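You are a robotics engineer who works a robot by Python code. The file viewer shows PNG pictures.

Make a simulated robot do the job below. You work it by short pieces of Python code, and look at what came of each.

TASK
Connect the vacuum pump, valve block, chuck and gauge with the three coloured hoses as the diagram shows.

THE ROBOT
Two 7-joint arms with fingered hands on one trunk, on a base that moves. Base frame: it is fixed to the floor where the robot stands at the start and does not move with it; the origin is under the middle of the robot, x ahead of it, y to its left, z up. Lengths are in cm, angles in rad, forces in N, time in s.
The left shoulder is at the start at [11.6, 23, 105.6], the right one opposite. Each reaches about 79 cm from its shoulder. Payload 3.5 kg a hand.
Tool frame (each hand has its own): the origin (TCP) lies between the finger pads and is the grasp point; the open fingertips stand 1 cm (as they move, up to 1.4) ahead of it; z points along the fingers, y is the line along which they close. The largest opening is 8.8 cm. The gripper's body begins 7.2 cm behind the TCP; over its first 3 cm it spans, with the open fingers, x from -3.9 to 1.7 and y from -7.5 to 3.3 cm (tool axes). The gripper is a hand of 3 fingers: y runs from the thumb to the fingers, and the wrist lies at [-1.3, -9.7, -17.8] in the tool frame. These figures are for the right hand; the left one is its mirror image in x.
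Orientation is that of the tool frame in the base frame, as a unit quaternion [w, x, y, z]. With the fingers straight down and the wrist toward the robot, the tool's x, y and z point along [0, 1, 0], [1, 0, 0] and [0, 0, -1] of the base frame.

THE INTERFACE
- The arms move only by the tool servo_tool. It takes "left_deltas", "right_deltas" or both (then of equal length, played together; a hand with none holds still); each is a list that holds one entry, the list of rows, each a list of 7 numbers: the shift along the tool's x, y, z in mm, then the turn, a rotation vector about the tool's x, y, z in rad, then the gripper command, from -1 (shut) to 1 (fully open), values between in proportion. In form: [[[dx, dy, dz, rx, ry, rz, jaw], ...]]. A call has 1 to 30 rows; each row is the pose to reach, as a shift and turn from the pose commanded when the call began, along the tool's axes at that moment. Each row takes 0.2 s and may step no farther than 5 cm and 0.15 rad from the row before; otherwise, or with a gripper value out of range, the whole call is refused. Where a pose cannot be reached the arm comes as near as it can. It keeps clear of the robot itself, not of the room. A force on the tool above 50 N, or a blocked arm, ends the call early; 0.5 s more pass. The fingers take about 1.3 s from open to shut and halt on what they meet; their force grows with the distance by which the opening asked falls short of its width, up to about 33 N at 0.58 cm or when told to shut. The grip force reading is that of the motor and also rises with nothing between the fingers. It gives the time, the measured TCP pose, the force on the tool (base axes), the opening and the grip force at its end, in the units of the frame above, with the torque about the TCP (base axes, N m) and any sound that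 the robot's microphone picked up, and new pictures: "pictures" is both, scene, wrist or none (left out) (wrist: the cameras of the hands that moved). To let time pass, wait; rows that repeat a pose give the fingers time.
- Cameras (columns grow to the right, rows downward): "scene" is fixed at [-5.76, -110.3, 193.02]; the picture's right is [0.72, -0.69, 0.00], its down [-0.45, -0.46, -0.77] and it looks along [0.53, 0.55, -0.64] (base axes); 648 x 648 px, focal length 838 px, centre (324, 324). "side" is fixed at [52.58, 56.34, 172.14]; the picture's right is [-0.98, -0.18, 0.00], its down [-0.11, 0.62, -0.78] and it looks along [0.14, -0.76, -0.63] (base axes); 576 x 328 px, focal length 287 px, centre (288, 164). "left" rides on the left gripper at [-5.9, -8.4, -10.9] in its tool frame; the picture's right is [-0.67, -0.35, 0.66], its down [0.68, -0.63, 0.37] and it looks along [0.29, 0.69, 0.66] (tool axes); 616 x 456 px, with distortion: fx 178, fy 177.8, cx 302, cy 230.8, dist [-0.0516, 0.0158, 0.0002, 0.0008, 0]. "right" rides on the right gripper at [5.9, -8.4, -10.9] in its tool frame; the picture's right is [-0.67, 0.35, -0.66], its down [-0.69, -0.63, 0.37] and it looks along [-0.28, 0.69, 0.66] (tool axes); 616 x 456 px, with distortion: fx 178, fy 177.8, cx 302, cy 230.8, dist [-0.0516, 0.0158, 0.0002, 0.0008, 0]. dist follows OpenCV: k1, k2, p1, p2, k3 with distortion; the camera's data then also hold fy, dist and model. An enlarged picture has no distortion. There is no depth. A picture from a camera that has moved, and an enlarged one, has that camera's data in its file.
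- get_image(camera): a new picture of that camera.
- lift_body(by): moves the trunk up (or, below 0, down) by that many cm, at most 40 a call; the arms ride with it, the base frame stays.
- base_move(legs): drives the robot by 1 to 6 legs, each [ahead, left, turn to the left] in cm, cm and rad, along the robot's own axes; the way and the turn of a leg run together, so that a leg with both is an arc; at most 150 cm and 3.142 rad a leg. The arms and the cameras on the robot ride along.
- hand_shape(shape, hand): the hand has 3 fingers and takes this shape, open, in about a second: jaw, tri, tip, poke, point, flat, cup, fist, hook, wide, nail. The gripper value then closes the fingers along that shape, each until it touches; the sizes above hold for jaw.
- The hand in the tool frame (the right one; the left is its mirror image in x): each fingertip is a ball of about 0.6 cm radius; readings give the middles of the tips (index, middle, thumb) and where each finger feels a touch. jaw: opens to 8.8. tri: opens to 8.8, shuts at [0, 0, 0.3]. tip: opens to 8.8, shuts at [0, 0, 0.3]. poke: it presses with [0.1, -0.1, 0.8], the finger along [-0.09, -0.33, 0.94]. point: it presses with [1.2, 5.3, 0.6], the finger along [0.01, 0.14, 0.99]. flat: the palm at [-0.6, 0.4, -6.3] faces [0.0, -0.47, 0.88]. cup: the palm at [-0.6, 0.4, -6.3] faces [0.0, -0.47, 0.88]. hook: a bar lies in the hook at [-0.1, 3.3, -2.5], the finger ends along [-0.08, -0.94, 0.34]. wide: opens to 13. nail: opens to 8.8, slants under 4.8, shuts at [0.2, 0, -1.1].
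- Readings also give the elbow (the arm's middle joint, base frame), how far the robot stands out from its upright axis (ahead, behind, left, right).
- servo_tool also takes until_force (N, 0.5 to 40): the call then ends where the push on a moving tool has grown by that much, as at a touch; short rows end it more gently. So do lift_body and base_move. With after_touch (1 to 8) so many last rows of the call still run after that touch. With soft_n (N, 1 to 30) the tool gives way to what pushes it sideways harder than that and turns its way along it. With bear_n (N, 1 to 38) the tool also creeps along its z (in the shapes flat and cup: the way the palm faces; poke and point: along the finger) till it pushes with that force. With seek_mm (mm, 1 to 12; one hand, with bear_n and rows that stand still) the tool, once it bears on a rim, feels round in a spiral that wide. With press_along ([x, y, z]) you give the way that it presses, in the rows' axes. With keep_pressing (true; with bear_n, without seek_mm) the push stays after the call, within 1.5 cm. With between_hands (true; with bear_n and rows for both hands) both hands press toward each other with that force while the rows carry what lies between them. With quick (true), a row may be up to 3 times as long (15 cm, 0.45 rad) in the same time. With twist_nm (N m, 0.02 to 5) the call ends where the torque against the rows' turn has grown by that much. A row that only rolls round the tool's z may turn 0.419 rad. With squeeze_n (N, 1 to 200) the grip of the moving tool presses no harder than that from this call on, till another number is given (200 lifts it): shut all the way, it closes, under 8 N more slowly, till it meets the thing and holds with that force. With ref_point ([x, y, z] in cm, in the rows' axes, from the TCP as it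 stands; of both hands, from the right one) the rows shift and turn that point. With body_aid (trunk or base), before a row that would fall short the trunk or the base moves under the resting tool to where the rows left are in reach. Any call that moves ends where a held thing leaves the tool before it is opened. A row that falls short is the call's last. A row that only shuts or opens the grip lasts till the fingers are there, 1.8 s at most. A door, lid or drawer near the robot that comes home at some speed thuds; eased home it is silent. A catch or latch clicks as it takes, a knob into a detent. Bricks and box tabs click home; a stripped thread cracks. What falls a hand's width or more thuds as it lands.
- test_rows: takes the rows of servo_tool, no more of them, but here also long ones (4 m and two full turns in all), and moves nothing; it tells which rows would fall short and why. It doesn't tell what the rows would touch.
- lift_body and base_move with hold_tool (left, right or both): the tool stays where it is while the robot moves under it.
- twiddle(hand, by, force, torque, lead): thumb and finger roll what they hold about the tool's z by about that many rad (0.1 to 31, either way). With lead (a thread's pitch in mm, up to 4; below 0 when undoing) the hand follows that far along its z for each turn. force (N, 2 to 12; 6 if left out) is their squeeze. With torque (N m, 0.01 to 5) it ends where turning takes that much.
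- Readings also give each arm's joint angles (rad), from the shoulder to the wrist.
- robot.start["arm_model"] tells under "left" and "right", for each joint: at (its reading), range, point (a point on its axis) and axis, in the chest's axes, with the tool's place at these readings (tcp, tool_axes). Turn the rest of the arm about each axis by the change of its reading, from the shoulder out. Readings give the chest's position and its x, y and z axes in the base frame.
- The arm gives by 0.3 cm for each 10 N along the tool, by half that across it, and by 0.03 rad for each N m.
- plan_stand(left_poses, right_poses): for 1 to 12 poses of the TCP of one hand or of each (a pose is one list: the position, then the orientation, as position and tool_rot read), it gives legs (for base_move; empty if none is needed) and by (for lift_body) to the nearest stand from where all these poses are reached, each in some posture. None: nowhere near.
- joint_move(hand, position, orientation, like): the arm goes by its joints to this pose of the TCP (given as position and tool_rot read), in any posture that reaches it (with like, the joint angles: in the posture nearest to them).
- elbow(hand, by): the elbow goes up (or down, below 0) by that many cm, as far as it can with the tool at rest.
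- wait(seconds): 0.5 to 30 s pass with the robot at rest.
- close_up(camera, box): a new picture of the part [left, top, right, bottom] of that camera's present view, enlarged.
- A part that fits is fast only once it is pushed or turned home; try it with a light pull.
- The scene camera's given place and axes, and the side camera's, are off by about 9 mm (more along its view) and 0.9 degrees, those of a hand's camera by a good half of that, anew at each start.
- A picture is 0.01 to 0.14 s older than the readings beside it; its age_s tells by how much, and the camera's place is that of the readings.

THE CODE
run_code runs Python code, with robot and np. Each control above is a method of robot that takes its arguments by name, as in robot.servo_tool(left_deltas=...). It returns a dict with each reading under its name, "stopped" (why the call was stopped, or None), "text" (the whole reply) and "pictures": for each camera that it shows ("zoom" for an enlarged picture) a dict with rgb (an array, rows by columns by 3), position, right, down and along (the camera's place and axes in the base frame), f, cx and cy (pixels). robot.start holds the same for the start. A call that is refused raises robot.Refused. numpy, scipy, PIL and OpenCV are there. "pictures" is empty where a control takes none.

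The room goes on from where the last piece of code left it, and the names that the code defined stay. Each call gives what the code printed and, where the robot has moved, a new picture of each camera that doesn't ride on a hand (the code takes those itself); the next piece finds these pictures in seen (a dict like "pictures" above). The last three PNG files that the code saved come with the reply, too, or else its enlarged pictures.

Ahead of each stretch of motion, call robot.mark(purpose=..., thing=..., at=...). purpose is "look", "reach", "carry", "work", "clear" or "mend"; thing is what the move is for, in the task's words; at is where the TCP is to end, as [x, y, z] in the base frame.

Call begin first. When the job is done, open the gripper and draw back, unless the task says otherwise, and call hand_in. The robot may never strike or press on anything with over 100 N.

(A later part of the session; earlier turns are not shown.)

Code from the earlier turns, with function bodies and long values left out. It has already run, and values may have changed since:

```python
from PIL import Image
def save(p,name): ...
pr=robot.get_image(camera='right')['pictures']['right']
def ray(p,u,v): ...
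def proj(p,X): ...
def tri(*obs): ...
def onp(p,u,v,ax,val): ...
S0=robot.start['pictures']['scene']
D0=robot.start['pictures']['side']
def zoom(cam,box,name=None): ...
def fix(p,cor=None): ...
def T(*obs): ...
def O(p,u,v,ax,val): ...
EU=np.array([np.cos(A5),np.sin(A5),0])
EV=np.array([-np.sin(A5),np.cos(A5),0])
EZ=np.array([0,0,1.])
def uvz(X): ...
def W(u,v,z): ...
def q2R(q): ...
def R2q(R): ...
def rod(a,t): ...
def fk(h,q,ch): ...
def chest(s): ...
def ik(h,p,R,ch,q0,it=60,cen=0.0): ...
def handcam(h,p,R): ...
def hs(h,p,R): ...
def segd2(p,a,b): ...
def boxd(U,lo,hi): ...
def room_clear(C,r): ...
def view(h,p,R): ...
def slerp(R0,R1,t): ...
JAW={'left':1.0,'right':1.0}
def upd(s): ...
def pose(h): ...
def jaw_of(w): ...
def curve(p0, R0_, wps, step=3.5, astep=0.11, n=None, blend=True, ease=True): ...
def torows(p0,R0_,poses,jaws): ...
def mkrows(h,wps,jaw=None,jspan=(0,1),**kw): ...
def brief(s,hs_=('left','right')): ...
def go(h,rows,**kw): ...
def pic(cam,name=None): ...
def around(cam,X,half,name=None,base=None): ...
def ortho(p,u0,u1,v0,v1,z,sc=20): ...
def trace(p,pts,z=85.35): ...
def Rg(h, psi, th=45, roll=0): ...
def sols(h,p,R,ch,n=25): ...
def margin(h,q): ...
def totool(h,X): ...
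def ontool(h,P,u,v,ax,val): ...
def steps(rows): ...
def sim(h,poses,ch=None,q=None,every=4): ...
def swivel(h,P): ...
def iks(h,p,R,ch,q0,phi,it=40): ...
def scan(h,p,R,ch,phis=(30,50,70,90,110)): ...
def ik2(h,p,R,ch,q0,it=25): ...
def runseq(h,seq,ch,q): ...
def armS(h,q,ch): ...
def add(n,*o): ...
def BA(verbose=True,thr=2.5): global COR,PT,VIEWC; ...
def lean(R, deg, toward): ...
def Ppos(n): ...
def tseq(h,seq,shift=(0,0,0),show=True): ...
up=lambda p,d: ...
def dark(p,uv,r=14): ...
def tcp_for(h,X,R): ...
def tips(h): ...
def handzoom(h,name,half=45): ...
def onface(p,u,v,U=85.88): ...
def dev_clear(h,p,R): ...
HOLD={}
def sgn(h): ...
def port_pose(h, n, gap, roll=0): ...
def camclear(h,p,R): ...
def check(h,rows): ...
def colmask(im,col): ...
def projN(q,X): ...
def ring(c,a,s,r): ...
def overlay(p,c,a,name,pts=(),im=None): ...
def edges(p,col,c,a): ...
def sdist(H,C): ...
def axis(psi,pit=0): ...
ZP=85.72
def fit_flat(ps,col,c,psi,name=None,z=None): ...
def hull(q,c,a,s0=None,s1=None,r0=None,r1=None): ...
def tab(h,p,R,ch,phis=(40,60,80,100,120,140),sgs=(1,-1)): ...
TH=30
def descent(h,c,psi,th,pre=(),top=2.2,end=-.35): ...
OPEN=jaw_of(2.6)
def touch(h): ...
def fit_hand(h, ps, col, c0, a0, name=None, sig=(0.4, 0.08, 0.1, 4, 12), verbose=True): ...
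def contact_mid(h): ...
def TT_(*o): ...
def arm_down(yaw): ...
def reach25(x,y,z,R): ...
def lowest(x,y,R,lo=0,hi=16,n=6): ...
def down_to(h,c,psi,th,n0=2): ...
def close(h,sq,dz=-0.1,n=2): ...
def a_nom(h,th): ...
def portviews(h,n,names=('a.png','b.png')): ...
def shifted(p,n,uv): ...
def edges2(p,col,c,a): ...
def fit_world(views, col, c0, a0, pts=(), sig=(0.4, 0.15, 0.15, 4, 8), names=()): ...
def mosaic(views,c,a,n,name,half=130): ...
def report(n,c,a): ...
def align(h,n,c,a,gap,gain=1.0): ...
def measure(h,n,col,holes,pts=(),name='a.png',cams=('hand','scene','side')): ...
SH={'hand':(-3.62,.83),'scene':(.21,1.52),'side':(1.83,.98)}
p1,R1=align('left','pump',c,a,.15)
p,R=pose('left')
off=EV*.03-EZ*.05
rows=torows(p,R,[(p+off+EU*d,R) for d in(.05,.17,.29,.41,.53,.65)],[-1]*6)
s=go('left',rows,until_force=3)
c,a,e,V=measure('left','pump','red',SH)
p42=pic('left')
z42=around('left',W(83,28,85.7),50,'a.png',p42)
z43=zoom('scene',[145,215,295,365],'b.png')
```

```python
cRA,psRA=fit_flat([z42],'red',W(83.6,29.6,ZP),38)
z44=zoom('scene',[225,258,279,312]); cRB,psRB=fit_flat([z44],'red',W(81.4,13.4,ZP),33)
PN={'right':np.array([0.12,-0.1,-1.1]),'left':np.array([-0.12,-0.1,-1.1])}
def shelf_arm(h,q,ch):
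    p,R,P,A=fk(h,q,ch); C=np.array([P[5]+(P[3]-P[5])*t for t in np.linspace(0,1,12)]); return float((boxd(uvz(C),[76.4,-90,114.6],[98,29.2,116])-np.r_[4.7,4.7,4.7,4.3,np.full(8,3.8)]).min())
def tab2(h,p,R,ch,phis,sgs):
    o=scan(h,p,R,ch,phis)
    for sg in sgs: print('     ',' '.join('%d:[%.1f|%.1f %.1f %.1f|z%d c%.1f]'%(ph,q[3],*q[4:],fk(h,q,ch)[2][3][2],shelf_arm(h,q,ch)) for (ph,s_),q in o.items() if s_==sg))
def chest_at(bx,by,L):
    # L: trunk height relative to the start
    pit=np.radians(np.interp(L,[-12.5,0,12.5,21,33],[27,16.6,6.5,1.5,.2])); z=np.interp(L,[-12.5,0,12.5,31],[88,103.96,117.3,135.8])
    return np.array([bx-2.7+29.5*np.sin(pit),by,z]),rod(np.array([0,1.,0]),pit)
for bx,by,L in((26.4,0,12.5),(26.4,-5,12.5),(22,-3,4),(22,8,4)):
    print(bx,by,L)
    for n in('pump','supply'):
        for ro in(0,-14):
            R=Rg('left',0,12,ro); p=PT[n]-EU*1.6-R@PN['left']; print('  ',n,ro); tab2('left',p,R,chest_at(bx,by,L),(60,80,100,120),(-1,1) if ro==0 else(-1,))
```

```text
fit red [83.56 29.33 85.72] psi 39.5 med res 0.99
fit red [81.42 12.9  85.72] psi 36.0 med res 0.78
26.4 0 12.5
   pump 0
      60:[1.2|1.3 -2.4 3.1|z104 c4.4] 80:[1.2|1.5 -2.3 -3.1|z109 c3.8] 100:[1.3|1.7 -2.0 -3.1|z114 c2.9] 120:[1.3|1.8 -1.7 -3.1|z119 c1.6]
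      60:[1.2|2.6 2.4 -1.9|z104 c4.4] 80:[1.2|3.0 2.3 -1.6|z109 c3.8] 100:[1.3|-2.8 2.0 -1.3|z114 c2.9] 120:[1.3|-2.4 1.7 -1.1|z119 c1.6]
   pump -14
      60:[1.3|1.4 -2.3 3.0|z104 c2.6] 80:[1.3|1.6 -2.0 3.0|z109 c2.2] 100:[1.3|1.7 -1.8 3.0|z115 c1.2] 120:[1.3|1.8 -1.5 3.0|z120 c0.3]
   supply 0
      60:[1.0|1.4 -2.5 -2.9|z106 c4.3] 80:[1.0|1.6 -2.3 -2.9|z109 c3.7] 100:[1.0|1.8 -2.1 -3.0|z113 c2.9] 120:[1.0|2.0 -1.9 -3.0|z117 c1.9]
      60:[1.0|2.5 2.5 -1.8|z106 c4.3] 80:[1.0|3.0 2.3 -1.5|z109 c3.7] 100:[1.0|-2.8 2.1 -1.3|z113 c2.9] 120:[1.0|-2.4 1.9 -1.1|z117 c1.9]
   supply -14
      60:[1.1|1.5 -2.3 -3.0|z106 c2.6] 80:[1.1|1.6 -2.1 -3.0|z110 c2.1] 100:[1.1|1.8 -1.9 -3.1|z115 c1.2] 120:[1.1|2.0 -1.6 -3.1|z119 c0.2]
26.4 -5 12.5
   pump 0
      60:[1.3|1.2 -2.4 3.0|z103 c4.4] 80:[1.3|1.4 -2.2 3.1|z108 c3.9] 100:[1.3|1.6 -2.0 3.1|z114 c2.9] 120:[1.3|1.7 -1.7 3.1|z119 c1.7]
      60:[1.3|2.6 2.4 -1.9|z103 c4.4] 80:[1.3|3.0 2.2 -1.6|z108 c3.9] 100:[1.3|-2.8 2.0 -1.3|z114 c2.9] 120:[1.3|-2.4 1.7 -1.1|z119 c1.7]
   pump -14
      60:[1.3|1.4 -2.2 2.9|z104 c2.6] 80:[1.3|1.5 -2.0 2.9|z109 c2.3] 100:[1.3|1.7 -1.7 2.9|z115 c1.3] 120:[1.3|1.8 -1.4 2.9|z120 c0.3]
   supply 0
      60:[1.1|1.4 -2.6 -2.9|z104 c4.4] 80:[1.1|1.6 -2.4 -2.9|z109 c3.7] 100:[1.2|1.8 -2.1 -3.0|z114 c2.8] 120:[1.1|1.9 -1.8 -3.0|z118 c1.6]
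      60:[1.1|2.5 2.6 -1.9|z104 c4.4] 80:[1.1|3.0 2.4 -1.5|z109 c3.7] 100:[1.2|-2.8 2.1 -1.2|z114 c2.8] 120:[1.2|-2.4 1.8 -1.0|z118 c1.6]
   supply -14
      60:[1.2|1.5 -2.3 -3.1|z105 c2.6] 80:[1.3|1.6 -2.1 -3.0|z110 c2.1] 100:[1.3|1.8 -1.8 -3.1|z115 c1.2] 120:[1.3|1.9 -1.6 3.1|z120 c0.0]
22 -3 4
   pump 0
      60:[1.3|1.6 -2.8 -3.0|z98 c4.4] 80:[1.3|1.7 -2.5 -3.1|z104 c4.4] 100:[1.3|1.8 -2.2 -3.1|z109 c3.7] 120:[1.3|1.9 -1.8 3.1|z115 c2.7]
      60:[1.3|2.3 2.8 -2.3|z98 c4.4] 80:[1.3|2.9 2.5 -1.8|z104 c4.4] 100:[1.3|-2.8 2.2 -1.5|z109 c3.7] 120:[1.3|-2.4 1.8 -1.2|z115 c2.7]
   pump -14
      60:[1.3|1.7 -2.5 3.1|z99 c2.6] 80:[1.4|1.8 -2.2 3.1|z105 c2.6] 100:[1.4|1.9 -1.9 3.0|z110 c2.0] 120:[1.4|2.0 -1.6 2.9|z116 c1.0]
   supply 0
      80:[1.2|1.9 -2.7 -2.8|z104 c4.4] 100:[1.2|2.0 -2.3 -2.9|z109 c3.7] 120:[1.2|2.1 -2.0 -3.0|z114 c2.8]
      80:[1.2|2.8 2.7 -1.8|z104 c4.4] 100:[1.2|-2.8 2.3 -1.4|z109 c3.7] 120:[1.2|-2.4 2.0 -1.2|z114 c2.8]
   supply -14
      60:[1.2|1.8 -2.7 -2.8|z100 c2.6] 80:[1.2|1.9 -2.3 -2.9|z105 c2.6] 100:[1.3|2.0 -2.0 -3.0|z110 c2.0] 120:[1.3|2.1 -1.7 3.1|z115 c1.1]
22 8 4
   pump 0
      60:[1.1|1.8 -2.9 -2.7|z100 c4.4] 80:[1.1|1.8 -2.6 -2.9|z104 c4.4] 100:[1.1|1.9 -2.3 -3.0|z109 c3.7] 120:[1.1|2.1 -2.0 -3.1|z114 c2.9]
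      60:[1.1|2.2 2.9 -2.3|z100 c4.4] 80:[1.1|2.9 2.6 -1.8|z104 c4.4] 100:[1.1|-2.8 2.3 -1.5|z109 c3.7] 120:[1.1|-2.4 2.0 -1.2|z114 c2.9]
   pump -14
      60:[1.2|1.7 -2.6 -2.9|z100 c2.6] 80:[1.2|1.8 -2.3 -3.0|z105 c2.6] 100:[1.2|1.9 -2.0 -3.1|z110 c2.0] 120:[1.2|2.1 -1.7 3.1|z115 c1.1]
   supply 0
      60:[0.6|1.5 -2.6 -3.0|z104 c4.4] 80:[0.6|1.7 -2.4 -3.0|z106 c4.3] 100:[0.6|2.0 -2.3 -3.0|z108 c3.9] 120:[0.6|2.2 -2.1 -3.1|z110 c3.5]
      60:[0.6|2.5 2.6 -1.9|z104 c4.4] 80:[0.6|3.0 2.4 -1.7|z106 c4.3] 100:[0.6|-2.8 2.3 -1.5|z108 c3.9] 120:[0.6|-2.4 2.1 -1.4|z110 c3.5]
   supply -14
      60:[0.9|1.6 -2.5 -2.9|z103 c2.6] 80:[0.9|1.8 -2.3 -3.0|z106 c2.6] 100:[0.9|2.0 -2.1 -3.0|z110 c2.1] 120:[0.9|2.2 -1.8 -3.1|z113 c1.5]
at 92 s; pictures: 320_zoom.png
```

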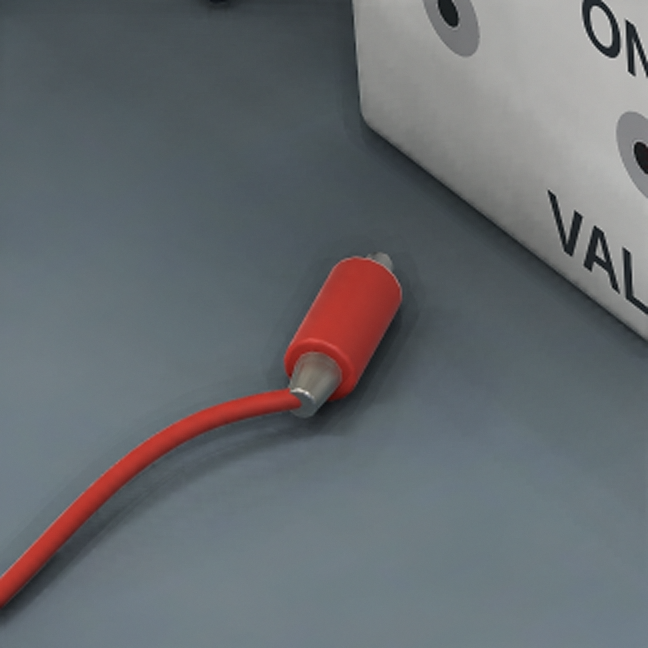

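```python
cp=cRA-axis(np.radians(psRA))*.25
R=Rg('left',27,TH); G=tcp_for('left',cp,R); print(dev_clear('left',G,R),camclear('left',G,R))
robot.mark(purpose='mend',thing='dropped red hose plug',at=[float(x) for x in G])
rows,poses=mkrows('left',[(G+EZ*2.6,R)],jaw=OPEN,jspan=(0,.6),step=2,astep=.11); 
p0,R0_=pose('left'); dn=descent('left',cp,27,TH)[2]
rows+=torows(p0,R0_,dn,[OPEN]*len(dn)); t=check('left',rows); print(len(rows),t)
if 'every row' in t:
    s=go('left',rows,until_force=2.5); tp=tips('left'); print(tp[[0,2]])
    if tp[[0,2],2].max()<86.15:
        s=close('left',10,dz=-.08,n=3)
    z45=handzoom('left','a.png')
```

```text
{'valves': (3.0, 11), 'pump': (1.1, 0), 'motor': (1.0, 13), 'table': (0.1, 1)} {'valves': 3.0, 'pump': 3.0, 'motor': 1.0}
17 every row is in reach
t 96.0 stopped stopped in row 16 (left hand): the force on the tool changed by as much as was asked; the commanded pose now lies on the row's line, as far along as the tool got
left [85.4, 21.8, 86.14] uvz [83.18 29.16 86.14] F [0.2, -0.8, 1.6] T [-0.01, 0.04, -0.01] open 2.46 grip 0.0 q [1.614, 0.511, -1.929, 1.196, 1.881, -1.897, -2.423] el [62.91, 26.93, 116.69]
    left_touch: [-, -, [0.51, -2.07, 1.09]]
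    left joints allow a turn about the tool's z of: [1.396, -2.793]
    stopped in row 16 (left hand): the force on the tool changed by as much as was asked; the commanded pose now lies on the row's line, as far along as the tool got
[[82.54 30.95 85.83]
 [84.22 27.45 85.89]]
t 97.2 stopped None
left [85.41, 21.77, 86.12] uvz [83.19 29.13 86.12] F [-0.7, 0.5, 2.1] T [-0.01, -0.04, 0.01] open 1.02 grip 4.4 q [1.614, 0.51, -1.929, 1.196, 1.881, -1.897, -2.423] el [63.17, 26.81, 116.82]
    left_mean force: [-0.13, 0.1, 2.04]
    left_touch: [[-0.12, 0.51, 0.32], -, [0.08, -1.1, 0.35]]
    right_mean force: [-0.11, -0.11, 0.29]
    left joints allow a turn about the tool's z of: [1.396, -2.793]
[[-0.12, 0.78, 0.38], [0.7, -0.24, -4.1], [-0.04, -1.37, 0.25]] [[83.1  29.96 85.85]
 [83.95 27.98 85.92]]
at 97 s; pictures: scene, side, a.png
```

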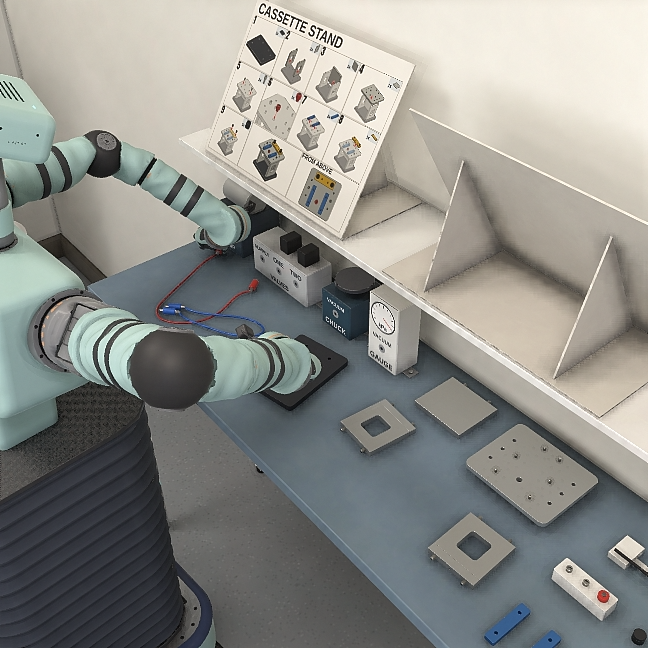

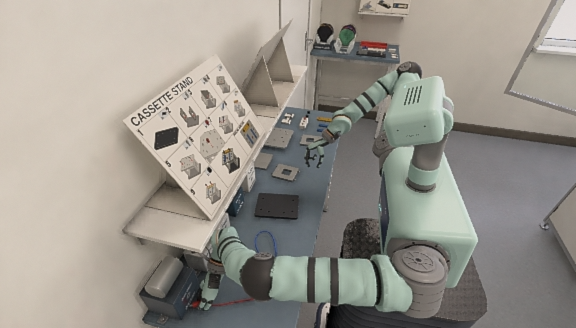

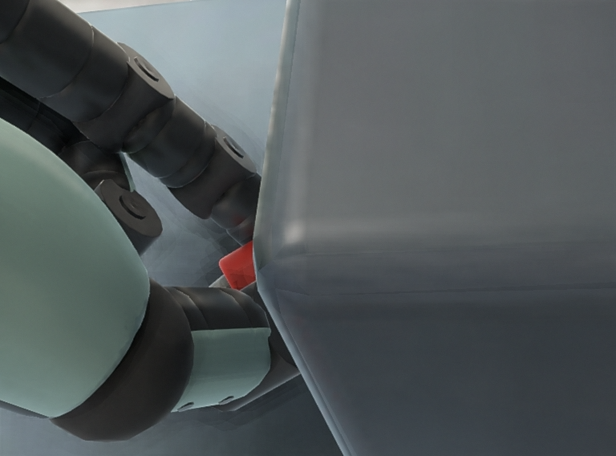

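```python
p0,R0_=pose('left'); R=Rg('left',6,TH); Gt=W(79.0,30.2,86.17)
robot.mark(purpose='mend',thing='red hose plug',at=[float(x) for x in Gt])
poses=[(p0+EZ*.5-EU*.3,R0_),(p0*.7+Gt*.3+EZ*.8,slerp(R0_,R,.3)),(p0*.35+Gt*.65+EZ*.8,slerp(R0_,R,.65)),(Gt+EZ*.5,R),(Gt+EZ*.1,R),(Gt,R),(Gt,R),(Gt+EZ*.8,R),(Gt+EZ*2.2,R)]
rows=torows(p0,R0_,poses,[-1]*6+[OPEN]*3); t=check('left',rows); print(t)
if 'every row' in t:
    s=go('left',rows)
    z46=around('left',W(79.3,30.2,ZP),45,None); cRA,psRA=fit_flat([z46],'red',W(79.4,30.2,ZP),12,'a.png')
    s=upd(robot.hand_shape(shape='nail',hand='left')); JAW['left']=1.0; print(s['left_fingertips'])
```

```text
every row is in reach
t 100.2 stopped None
left [81.13, 23.23, 88.29] uvz [78.8  30.21 88.29] F [0.4, -0.3, -1.1] T [-0.01, 0.01, 0.02] open 2.84 grip 0.1 q [1.672, 0.784, -1.96, 1.73, 1.571, -1.806, -2.463] el [61.22, 33.86, 121.15]
    left joints allow a turn about the tool's z of: [1.396, -6.283]
fit red [79.09 30.35 85.72] psi 36.0 med res 0.92
[[0.05, 4.74, 0.25], [0.79, -0.35, -3.94], [0.05, -5.06, 0.16]]
at 101 s; pictures: scene, side, a.png
```

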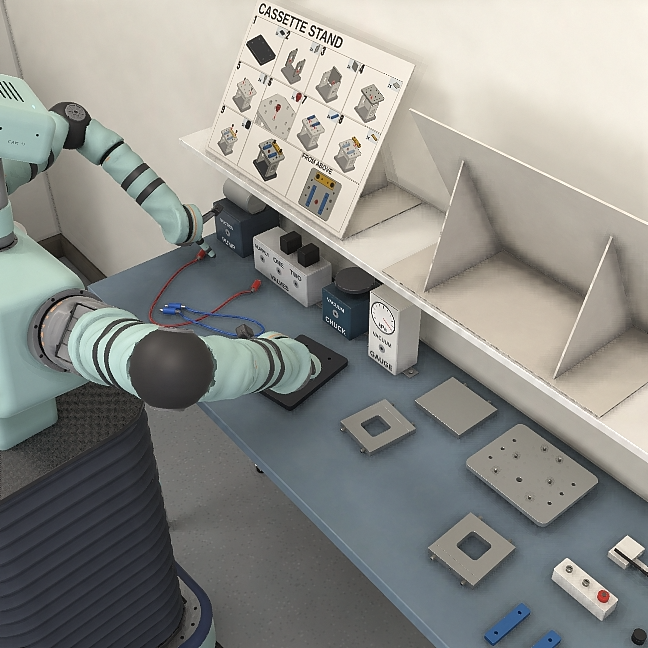

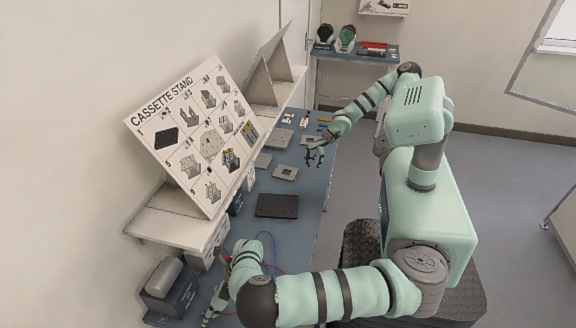

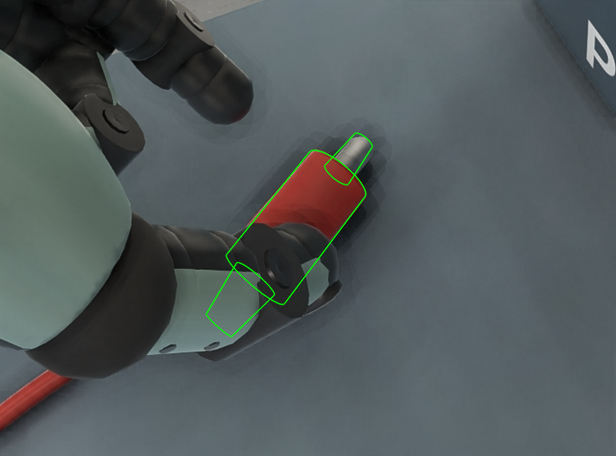

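```python
THN=22; OPN=jaw_of(2.9); PN={'right':np.array([0.1,-0.12,-1.15]),'left':np.array([-0.1,-0.12,-1.15])}
def nail_rows(h,c,psi,th,back=.35,psih=None,n0=7,top=2.4,jaw=None):
    R=Rg(h,psi if psih is None else psih,th); G=c-axis(np.radians(psi))*back-R@PN[h]; p0,R0_=pose(h); j=OPN if jaw is None else jaw
    ts=np.linspace(0,1,n0+1)[1:]; poses=[(p0+(G+EZ*top-p0)*t,slerp(R0_,R,t)) for t in ts]; js=[JAW[h]+(j-JAW[h])*min(1,t*1.25) for t in ts]
    dn=[(G+EZ*d,R) for d in(1.6,1.0,.6,.35,.2,.05,-.1,-.25,-.4)]
    return torows(p0,R0_,poses+dn,js+[j]*len(dn)),G,R
rows,G,R=nail_rows('left',cRA,psRA,THN,psih=29,top=3.0); print(camclear('left',G,R)); t=check('left',rows); print(t)
robot.mark(purpose='reach',thing='red hose plug',at=[float(x) for x in G])
if 'every row' in t:
    s=go('left',rows,until_force=2.5); print(s['left_fingertips'],tips('left'))
    z47=around('left',cRA,45,'a.png'); z48=around('scene',cRA,54,'b.png',dict(S0))
```

```text
{'valves': 3.1, 'pump': 1.2, 'motor': 0.7}
every row is in reach
t 105.3 stopped stopped in row 16 (left hand): the force on the tool changed by as much as was asked; the commanded pose now lies on the row's line, as far along as the tool got
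left [81.31, 23.31, 84.6] uvz [78.97 30.31 84.6 ] F [0.3, -0.2, 1.6] T [-0.03, 0.01, 0.02] open 3.04 grip 0.1 q [1.607, 0.597, -1.934, 1.321, 1.976, -1.895, -2.44] el [62.41, 29.07, 117.55]
    left_touch: [-, -, [0.19, -2.31, -0.43]]
    left joints allow a turn about the tool's z of: [1.396, -2.967]
    stopped in row 16 (left hand): the force on the tool changed by as much as was asked; the commanded pose now lies on the row's line, as far along as the tool got
[[-0.11, 2.06, -1.11], [0.78, -0.22, -3.91], [-0.15, -2.1, -1.24]] [[77.71 31.96 85.68]
 [77.16 29.06 87.94]
 [79.69 28.31 85.8 ]]
at 105 s; pictures: scene, side, a.png, b.png
```

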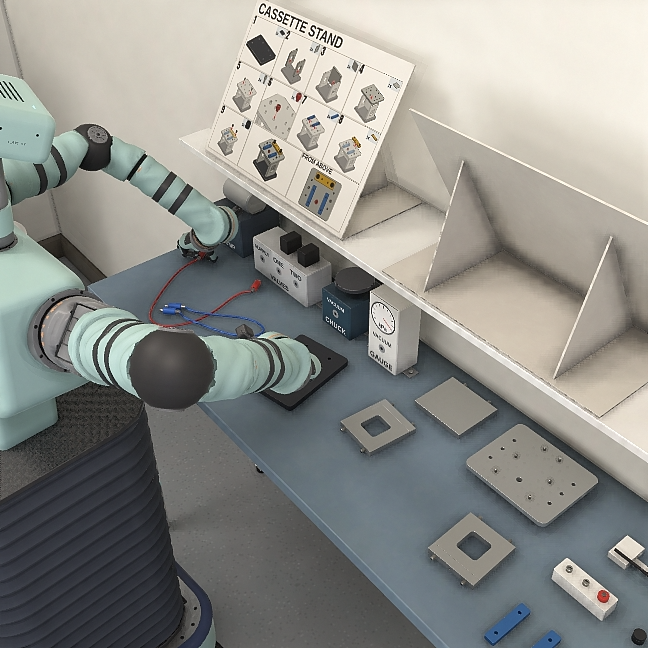

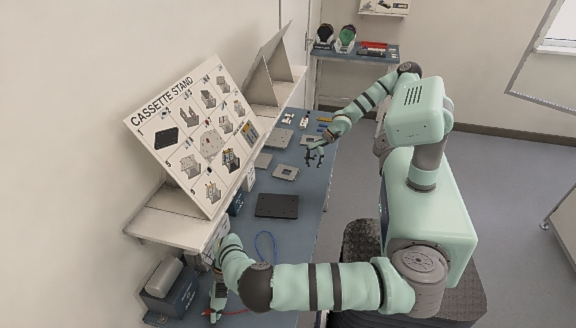

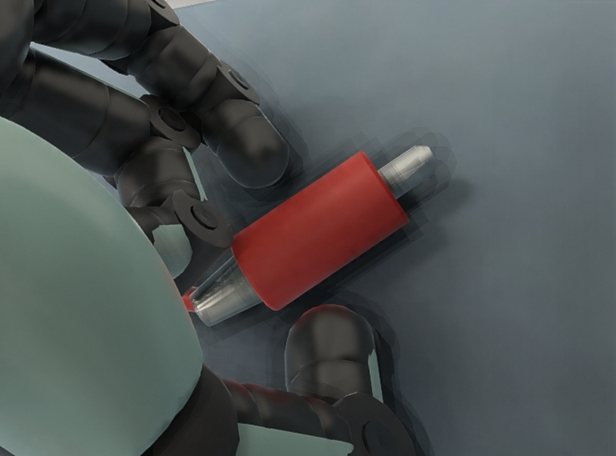

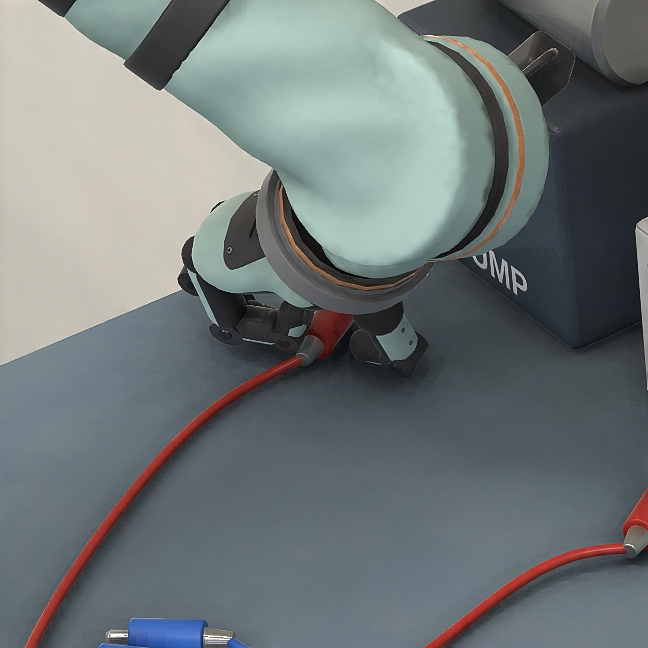

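```python
s=close('left',24,dz=-.03,n=3)
z49=around('left',cRA,45,'a.png')
p0,R0_=pose('left')
robot.mark(purpose='carry',thing='red hose plug to the pump port',at=[float(x) for x in Ppos('pump')])
s=go('left',torows(p0,R0_,[(p0+EZ*d,R0_) for d in(.15,.45,.8,.8)],[-1]*4)); print(s['left_fingertips'])
z50=around('left',cRA+EZ*.8,45,'b.png'); z51=around('scene',cRA,54,'c.png',dict(S0))
```

```text
t 106.4 stopped None
left [81.31, 23.31, 84.62] uvz [78.97 30.31 84.62] F [-0.3, 0.3, 2.3] T [0.0, 0.0, -0.03] open 1.1 grip 12.0 q [1.607, 0.597, -1.934, 1.321, 1.976, -1.895, -2.44] el [62.41, 29.07, 117.55]
    left_mean force: [0.21, -0.21, 1.07]
    left_touch: [[-0.11, 0.57, -0.74], -, [-0.08, -0.94, -0.95]]
    right_mean force: [-0.1, 0.08, 0.02]
    left joints allow a turn about the tool's z of: [1.396, -2.967]
[[-0.26, 1.04, -0.97], [0.78, -0.22, -3.91], [-0.19, -1.37, -1.12]] [[78.37 31.16 85.62]
 [79.41 28.99 85.73]]
t 107.6 stopped None
left [81.29, 23.47, 85.3] uvz [78.94 30.47 85.3 ] F [-0.6, 0.6, -0.2] T [0.01, -0.04, -0.01] open 0.69 grip 11.4 q [1.623, 0.611, -1.932, 1.342, 1.99, -1.906, -2.435] el [62.73, 29.22, 118.24]
    left_touch: [[-0.34, 0.49, -0.94], -, [-0.19, -0.89, -1.18]]
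    left joints allow a turn about the tool's z of: [1.396, -3.142]
[[-0.34, 0.8, -1.01], [0.75, -0.3, -4.82], [-0.22, -1.29, -1.2]]
at 108 s; pictures: scene, side, a.png, b.png, c.png
```

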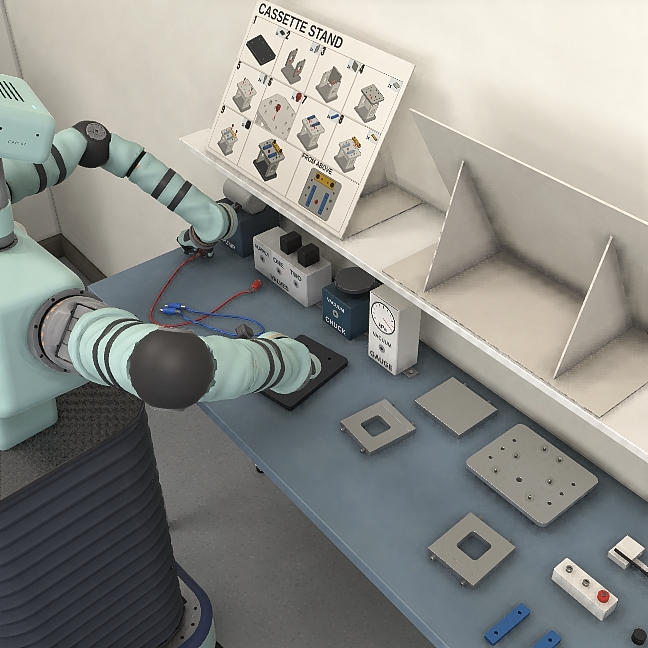

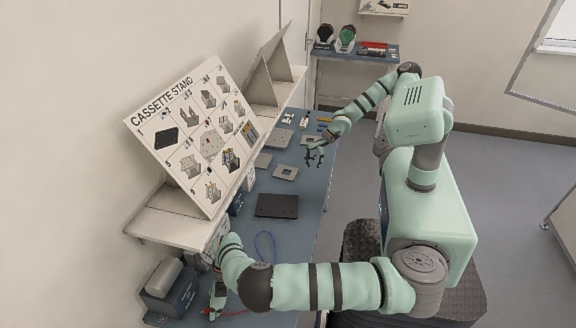

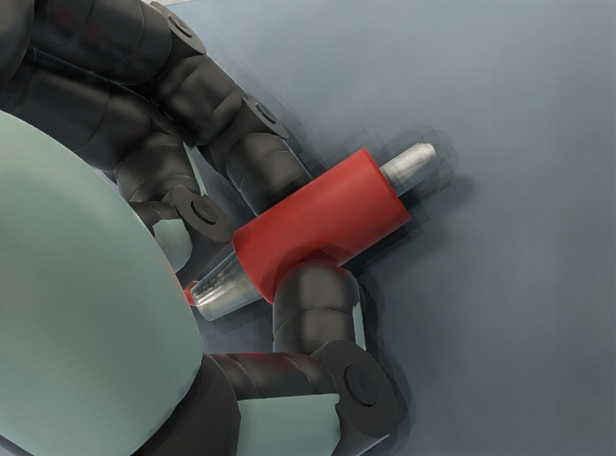

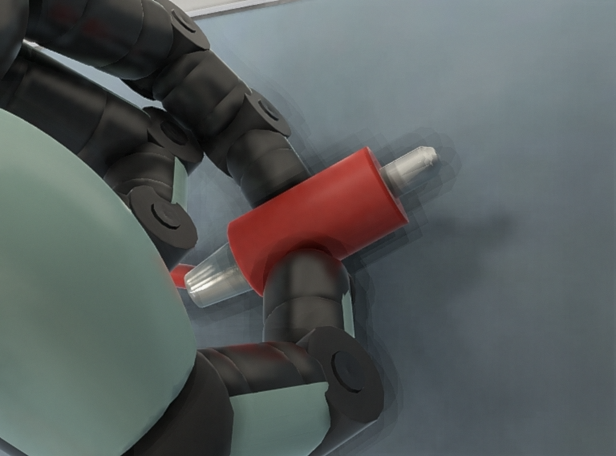

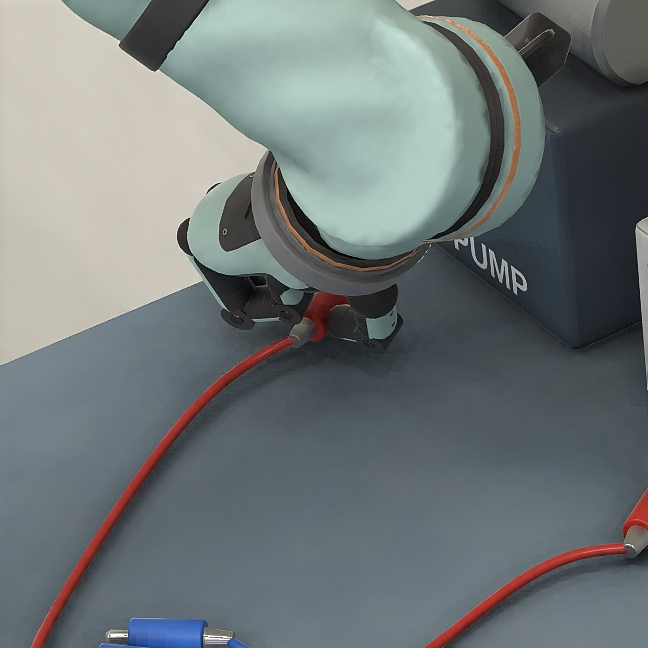

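```python
c,a=fit_hand('left',[z50],'red',contact_mid('left')+a_nom('left',THN)*.35,a_nom('left',THN),None,sig=(.4,.1,.12,5,4)); HOLD['left']=(c,a)
def port_pose(h,n,gap,roll=0,th=None):
    c,a=HOLD[h]; R=Rg(h,0,th or THN,roll); aw=R@a; ax=np.cross(aw,EU); sn=np.linalg.norm(ax)
    if sn>1e-6: R=rod(ax/sn,np.arctan2(sn,aw@EU))@R
    return PT[n]-EU*(gap+2.2)-R@c,R
p0,R0_=pose('left'); ROLL=3
P1=port_pose('left','pump',.6,ROLL)
wps=[(p0+EZ*2.2,slerp(R0_,P1[1],.45)),(P1[0]-EU*1.5,P1[1]),P1]
rows,poses=mkrows('left',wps,step=1.5,astep=.09); t=check('left',rows+torows(p0,R0_,[(P1[0]+EU*1.6,P1[1])],[-1])); print(len(rows),t,camclear('left',*port_pose('left','pump',-.87,ROLL)))
if 'every row' in t:
    s=go('left',rows); print(s['left_fingertips'],'shelf',shelf_arm('left',s['left_joint angles'],chest(s)))
    c,a,e,V=measure('left','pump','red',SH)
```

```text
in hand: d(ax,y,w,yaw,pitch) [-0.06  0.21  0.03  1.22  1.7 ] c [-0.53  0.01 -0.92] a [-0.92  0.02  0.4 ] tilt 23.7 med res 0.83
9 every row is in reach {'valves': 4.5, 'pump': 3.5, 'motor': 3.2}
t 110.1 stopped None
left [85.25, 21.74, 88.34] uvz [83.03 29.09 88.34] F [0.4, 0.1, 0.8] T [0.01, 0.01, -0.01] open 0.75 grip 10.7 q [1.634, 0.712, -1.873, 1.517, 1.571, -1.784, -2.803] el [61.83, 31.87, 119.35]
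    left_touch: [[-0.36, 0.54, -1.11], -, [-0.24, -0.93, -1.1]]
    left joints allow a turn about the tool's z of: [0.873, -4.712]
[[-0.41, 0.77, -1.04], [0.7, -0.2, -4.88], [-0.35, -1.32, -1.24]] shelf 4.7055314698192765
tip-hole (u,v,z) [-0.39 -0.16  0.21] yaw 1.7 pitch 2.6
at 110 s; pictures: scene, side, a.png
```

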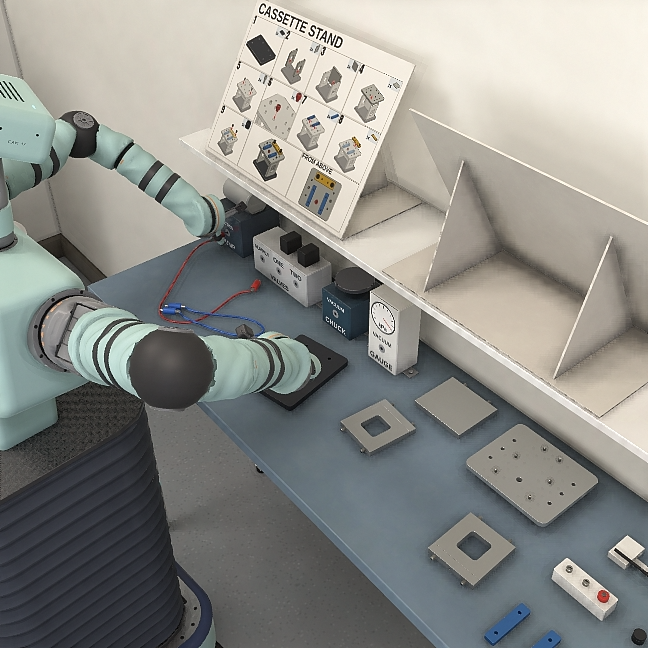

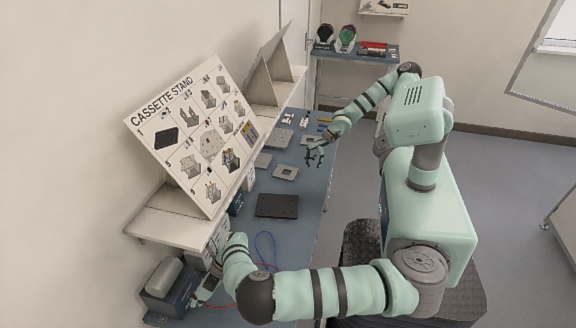

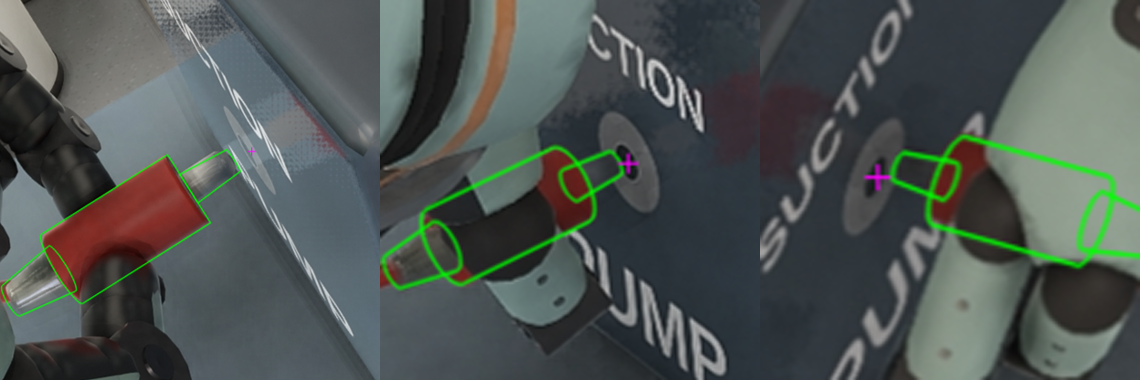

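```python
p,R=pose('left'); HOLD['left']=(R.T@(c-p),R.T@a); print(HOLD['left'])
p1,R1=align('left','pump',c,a,.12,gain=.8)
robot.mark(purpose='work',thing='red hose plug into the pump port',at=[float(x) for x in p1+EU*1.0])
s=go('left',torows(p,R,[(p+(p1-p)*t,slerp(R,R1,t)) for t in(.5,1)],[-1]*2)); print('err',uvz(pose('left')[0]-p1))
c,a,e,V=measure('left','pump','red',SH); save(V[0],'b.png'); save(V[1],'c.png')
```

```text
(array([-0.69, -0.18, -1.06]), array([-0.93,  0.05,  0.36]))
t 110.8 stopped None
left [85.51, 21.87, 88.22] uvz [83.28 29.24 88.22] F [1.7, 0.5, -0.1] T [0.02, -0.02, -0.04] open 0.75 grip 10.8 q [1.627, 0.714, -1.862, 1.494, 1.571, -1.77, -2.875] el [62.13, 32.17, 119.47]
    left_touch: [[-0.45, 0.52, -1.17], -, [-0.28, -1.01, -1.1]]
    left joints allow a turn about the tool's z of: [0.698, -4.712]
err [ 0.02 -0.06  0.01]
tip-hole (u,v,z) [-0.1   0.03  0.01] yaw 0.9 pitch 1.0
at 111 s; pictures: scene, side, a.png, b.png, c.png
```

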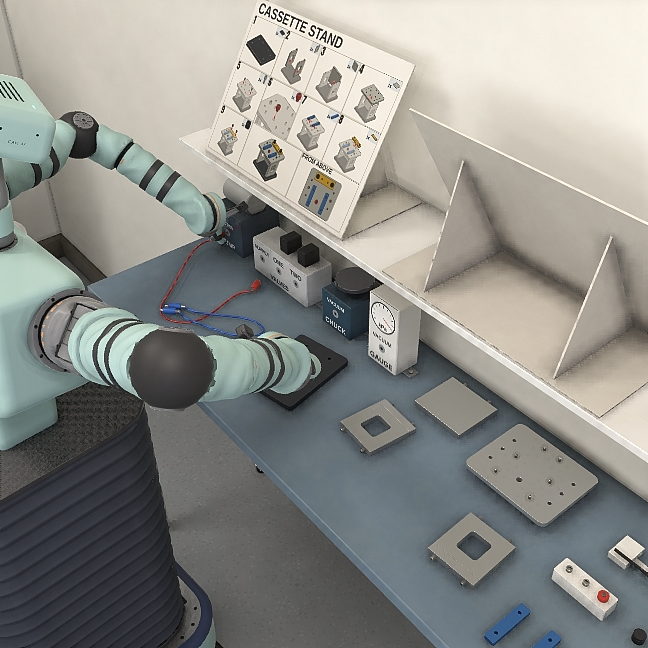

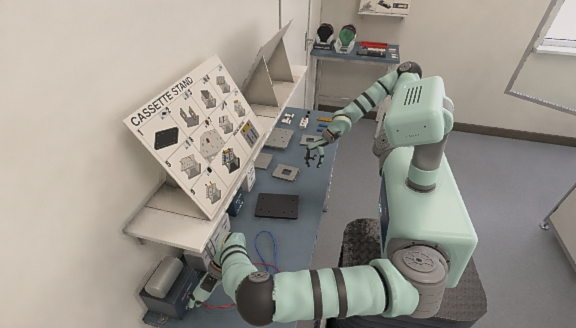

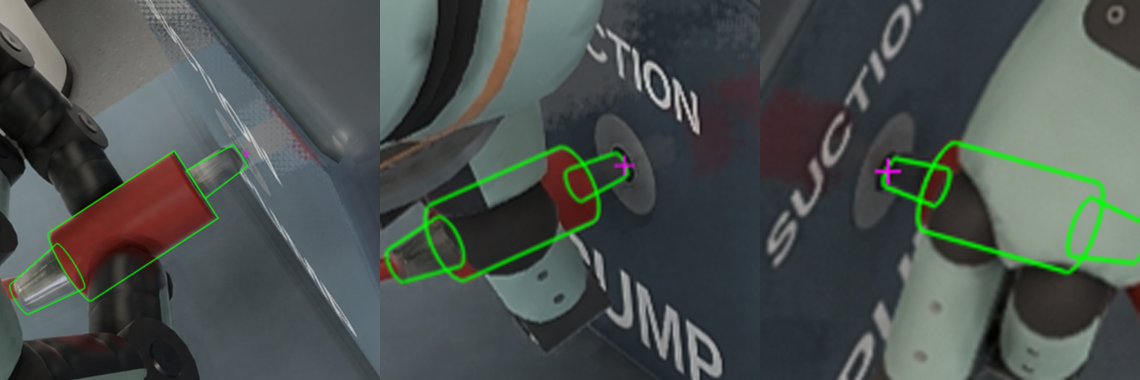

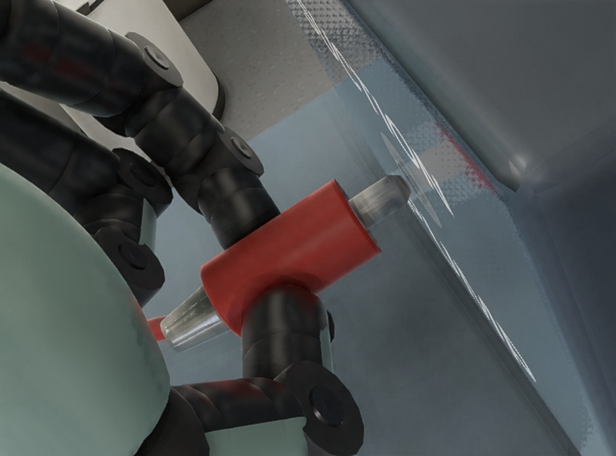

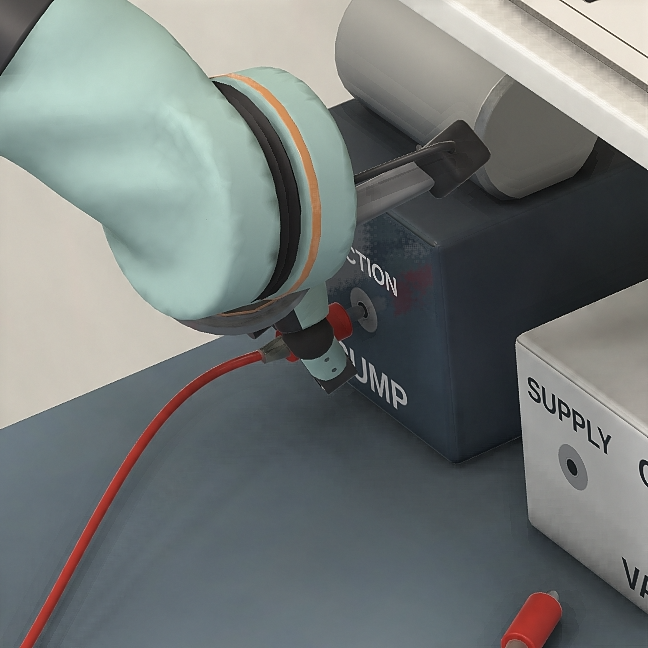

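```python
p,R=pose('left'); HOLD['left']=(R.T@(c-p),R.T@a); PSTART=p.copy()
def push(h,ds,**kw):
    p,R=pose(h); s=go(h,torows(p,R,[(p+(EU*d if np.isscalar(d) else W(*d)),R) for d in ds],[-1]*len(ds)),**kw); print('moved',uvz(pose(h)[0]-p),s[h+'_fingertips']); return s
s=push('left',(.1,.2,.3,.3,.3),until_force=5)
c,a,e,V=measure('left','pump','red',SH); p,R=pose('left'); print('tool',R.T@(c-p),R.T@a)
```

```text
t 112.3 stopped None
left [85.83, 21.83, 88.31] uvz [83.6  29.23 88.31] F [-0.2, 1.2, -0.6] T [0.0, -0.01, 0.01] open 0.72 grip 18.6 q [1.625, 0.707, -1.859, 1.478, 1.571, -1.765, -2.885] el [61.81, 32.24, 119.53]
    left_mean force: [-2.06, 0.88, -0.34]
    left_touch: [[-0.39, 0.61, -1.02], -, [-0.3, -0.87, -1.22]]
    right_mean force: [0.13, 0.18, 0.23]
    left joints allow a turn about the tool's z of: [0.175, -4.712]
moved [ 0.32 -0.01  0.09] [[-0.41, 0.77, -1.04], [0.7, -0.2, -4.88], [-0.21, -1.25, -1.18]]
tip-hole (u,v,z) [0.12 0.09 0.02] yaw 0.0 pitch 0.1
tool [-0.57 -0.01 -1.03] [-0.93  0.05  0.37]
at 112 s; pictures: scene, side, a.png
```

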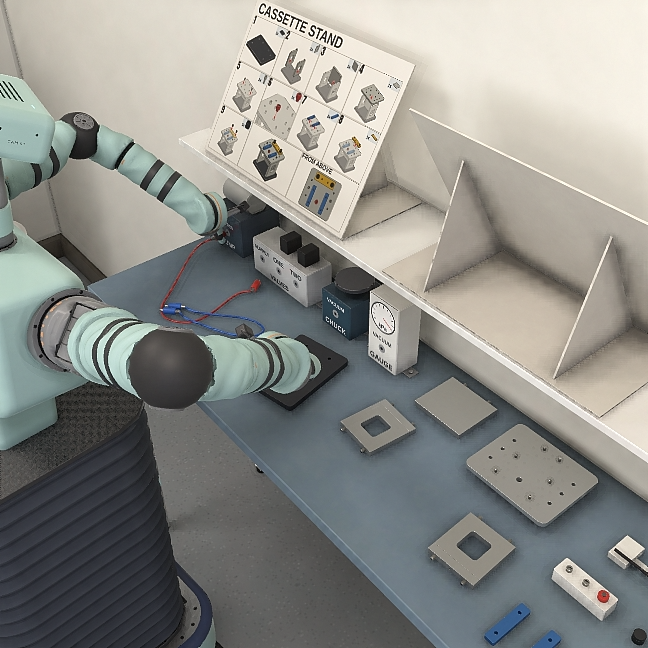

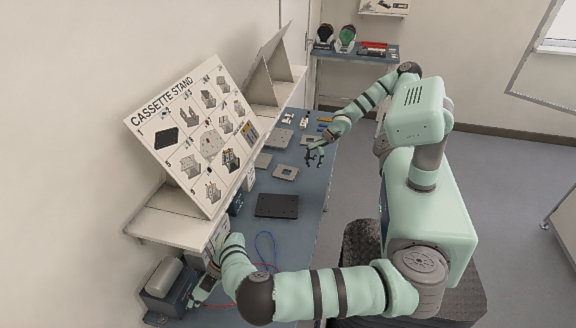

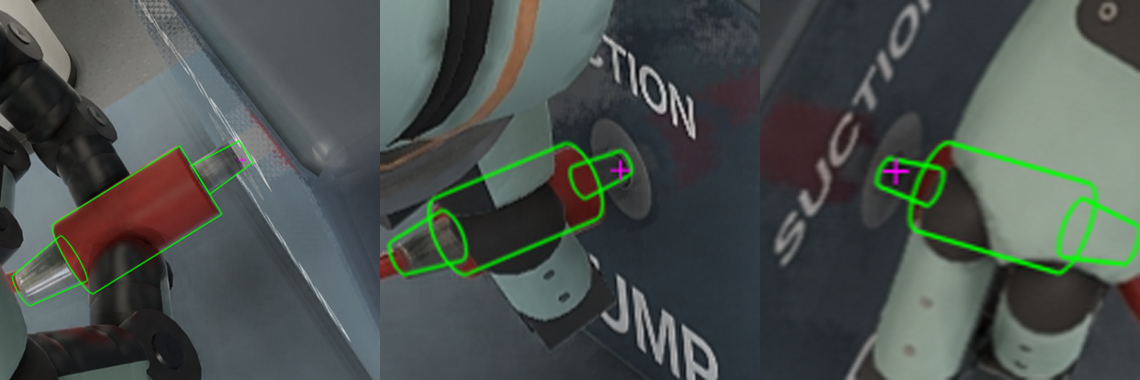

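```python
p,R=pose('left'); HOLD['left']=(R.T@(c-p),R.T@a)
s=push('left',(.15,.25,.35,.45,.55,.55,.55),until_force=8)
c,a,e,V=measure('left','pump','red',SH); p,R=pose('left'); print('tool',R.T@(c-p),R.T@a)
```

```text
t 113.9 stopped None
left [86.22, 21.86, 88.26] uvz [83.99 29.29 88.26] F [-6.8, 1.2, -0.9] T [0.02, -0.09, 0.04] open 0.72 grip 23.9 q [1.621, 0.7, -1.854, 1.452, 1.567, -1.758, -2.904] el [62.06, 31.93, 119.05]
    left_mean force: [-7.2, 1.26, -0.22]
    left_touch: [[-0.3, 0.59, -1.09], -, [-0.18, -0.78, -1.12]]
    right_mean force: [-0.2, 0.3, -0.28]
    left joints allow a turn about the tool's z of: [0.175, -4.712]
moved [ 0.39  0.06 -0.05] [[-0.31, 0.89, -1.09], [0.7, -0.2, -4.88], [-0.22, -1.29, -1.35]]
tip-hole (u,v,z) [ 0.38  0.18 -0.07] yaw 1.5 pitch 0.7
tool [-0.43 -0.05 -1.02] [-0.93  0.07  0.36]
at 114 s; pictures: scene, side, a.png
```

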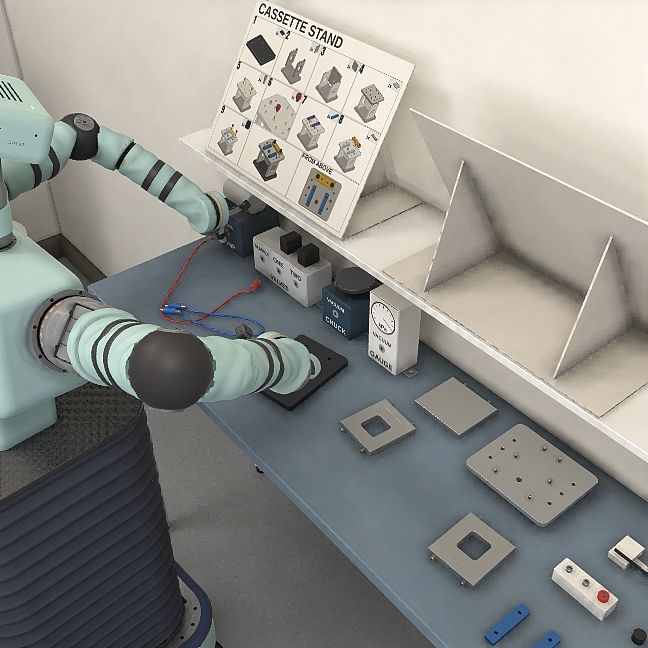

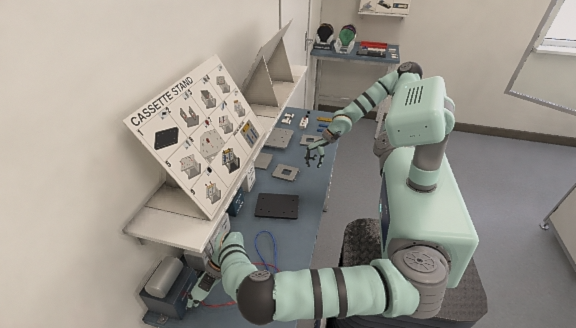

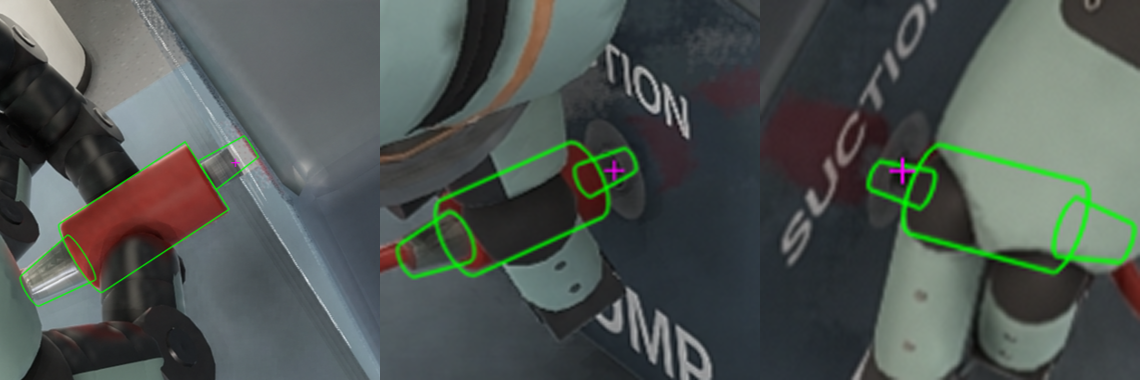

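```python
p,R=pose('left'); HOLD['left']=(R.T@(c-p),R.T@a)
s=push('left',(.15,.3,.45,.6,.7,.7,.7),until_force=10)
c,a,e,V=measure('left','pump','red',SH); p,R=pose('left'); print('tool',R.T@(c-p),R.T@a); save(V[0],'b.png')
```

```text
t 115.5 stopped None
left [86.83, 21.84, 88.35] uvz [84.6  29.32 88.35] F [-10.6, 2.2, -1.8] T [-0.04, -0.11, 0.03] open 0.72 grip 24.3 q [1.616, 0.688, -1.847, 1.417, 1.564, -1.747, -2.932] el [62.11, 31.7, 118.92]
    left_mean force: [-10.9, 1.35, -1.28]
    left_touch: [[-0.27, 0.63, -1.05], -, [-0.21, -0.77, -1.19]]
    right_mean force: [0.18, -0.21, 0.07]
    left joints allow a turn about the tool's z of: [0.0, -4.712]
    heard: snap
moved [0.61 0.03 0.09] [[-0.31, 0.89, -1.09], [0.7, -0.2, -4.88], [-0.24, -1.1, -1.31]]
tip-hole (u,v,z) [ 0.92  0.4  -0.06] yaw 0.8 pitch -0.1
tool [-0.33  0.15 -0.99] [-0.93  0.06  0.37]
at 116 s; pictures: scene, side, a.png, b.png
```

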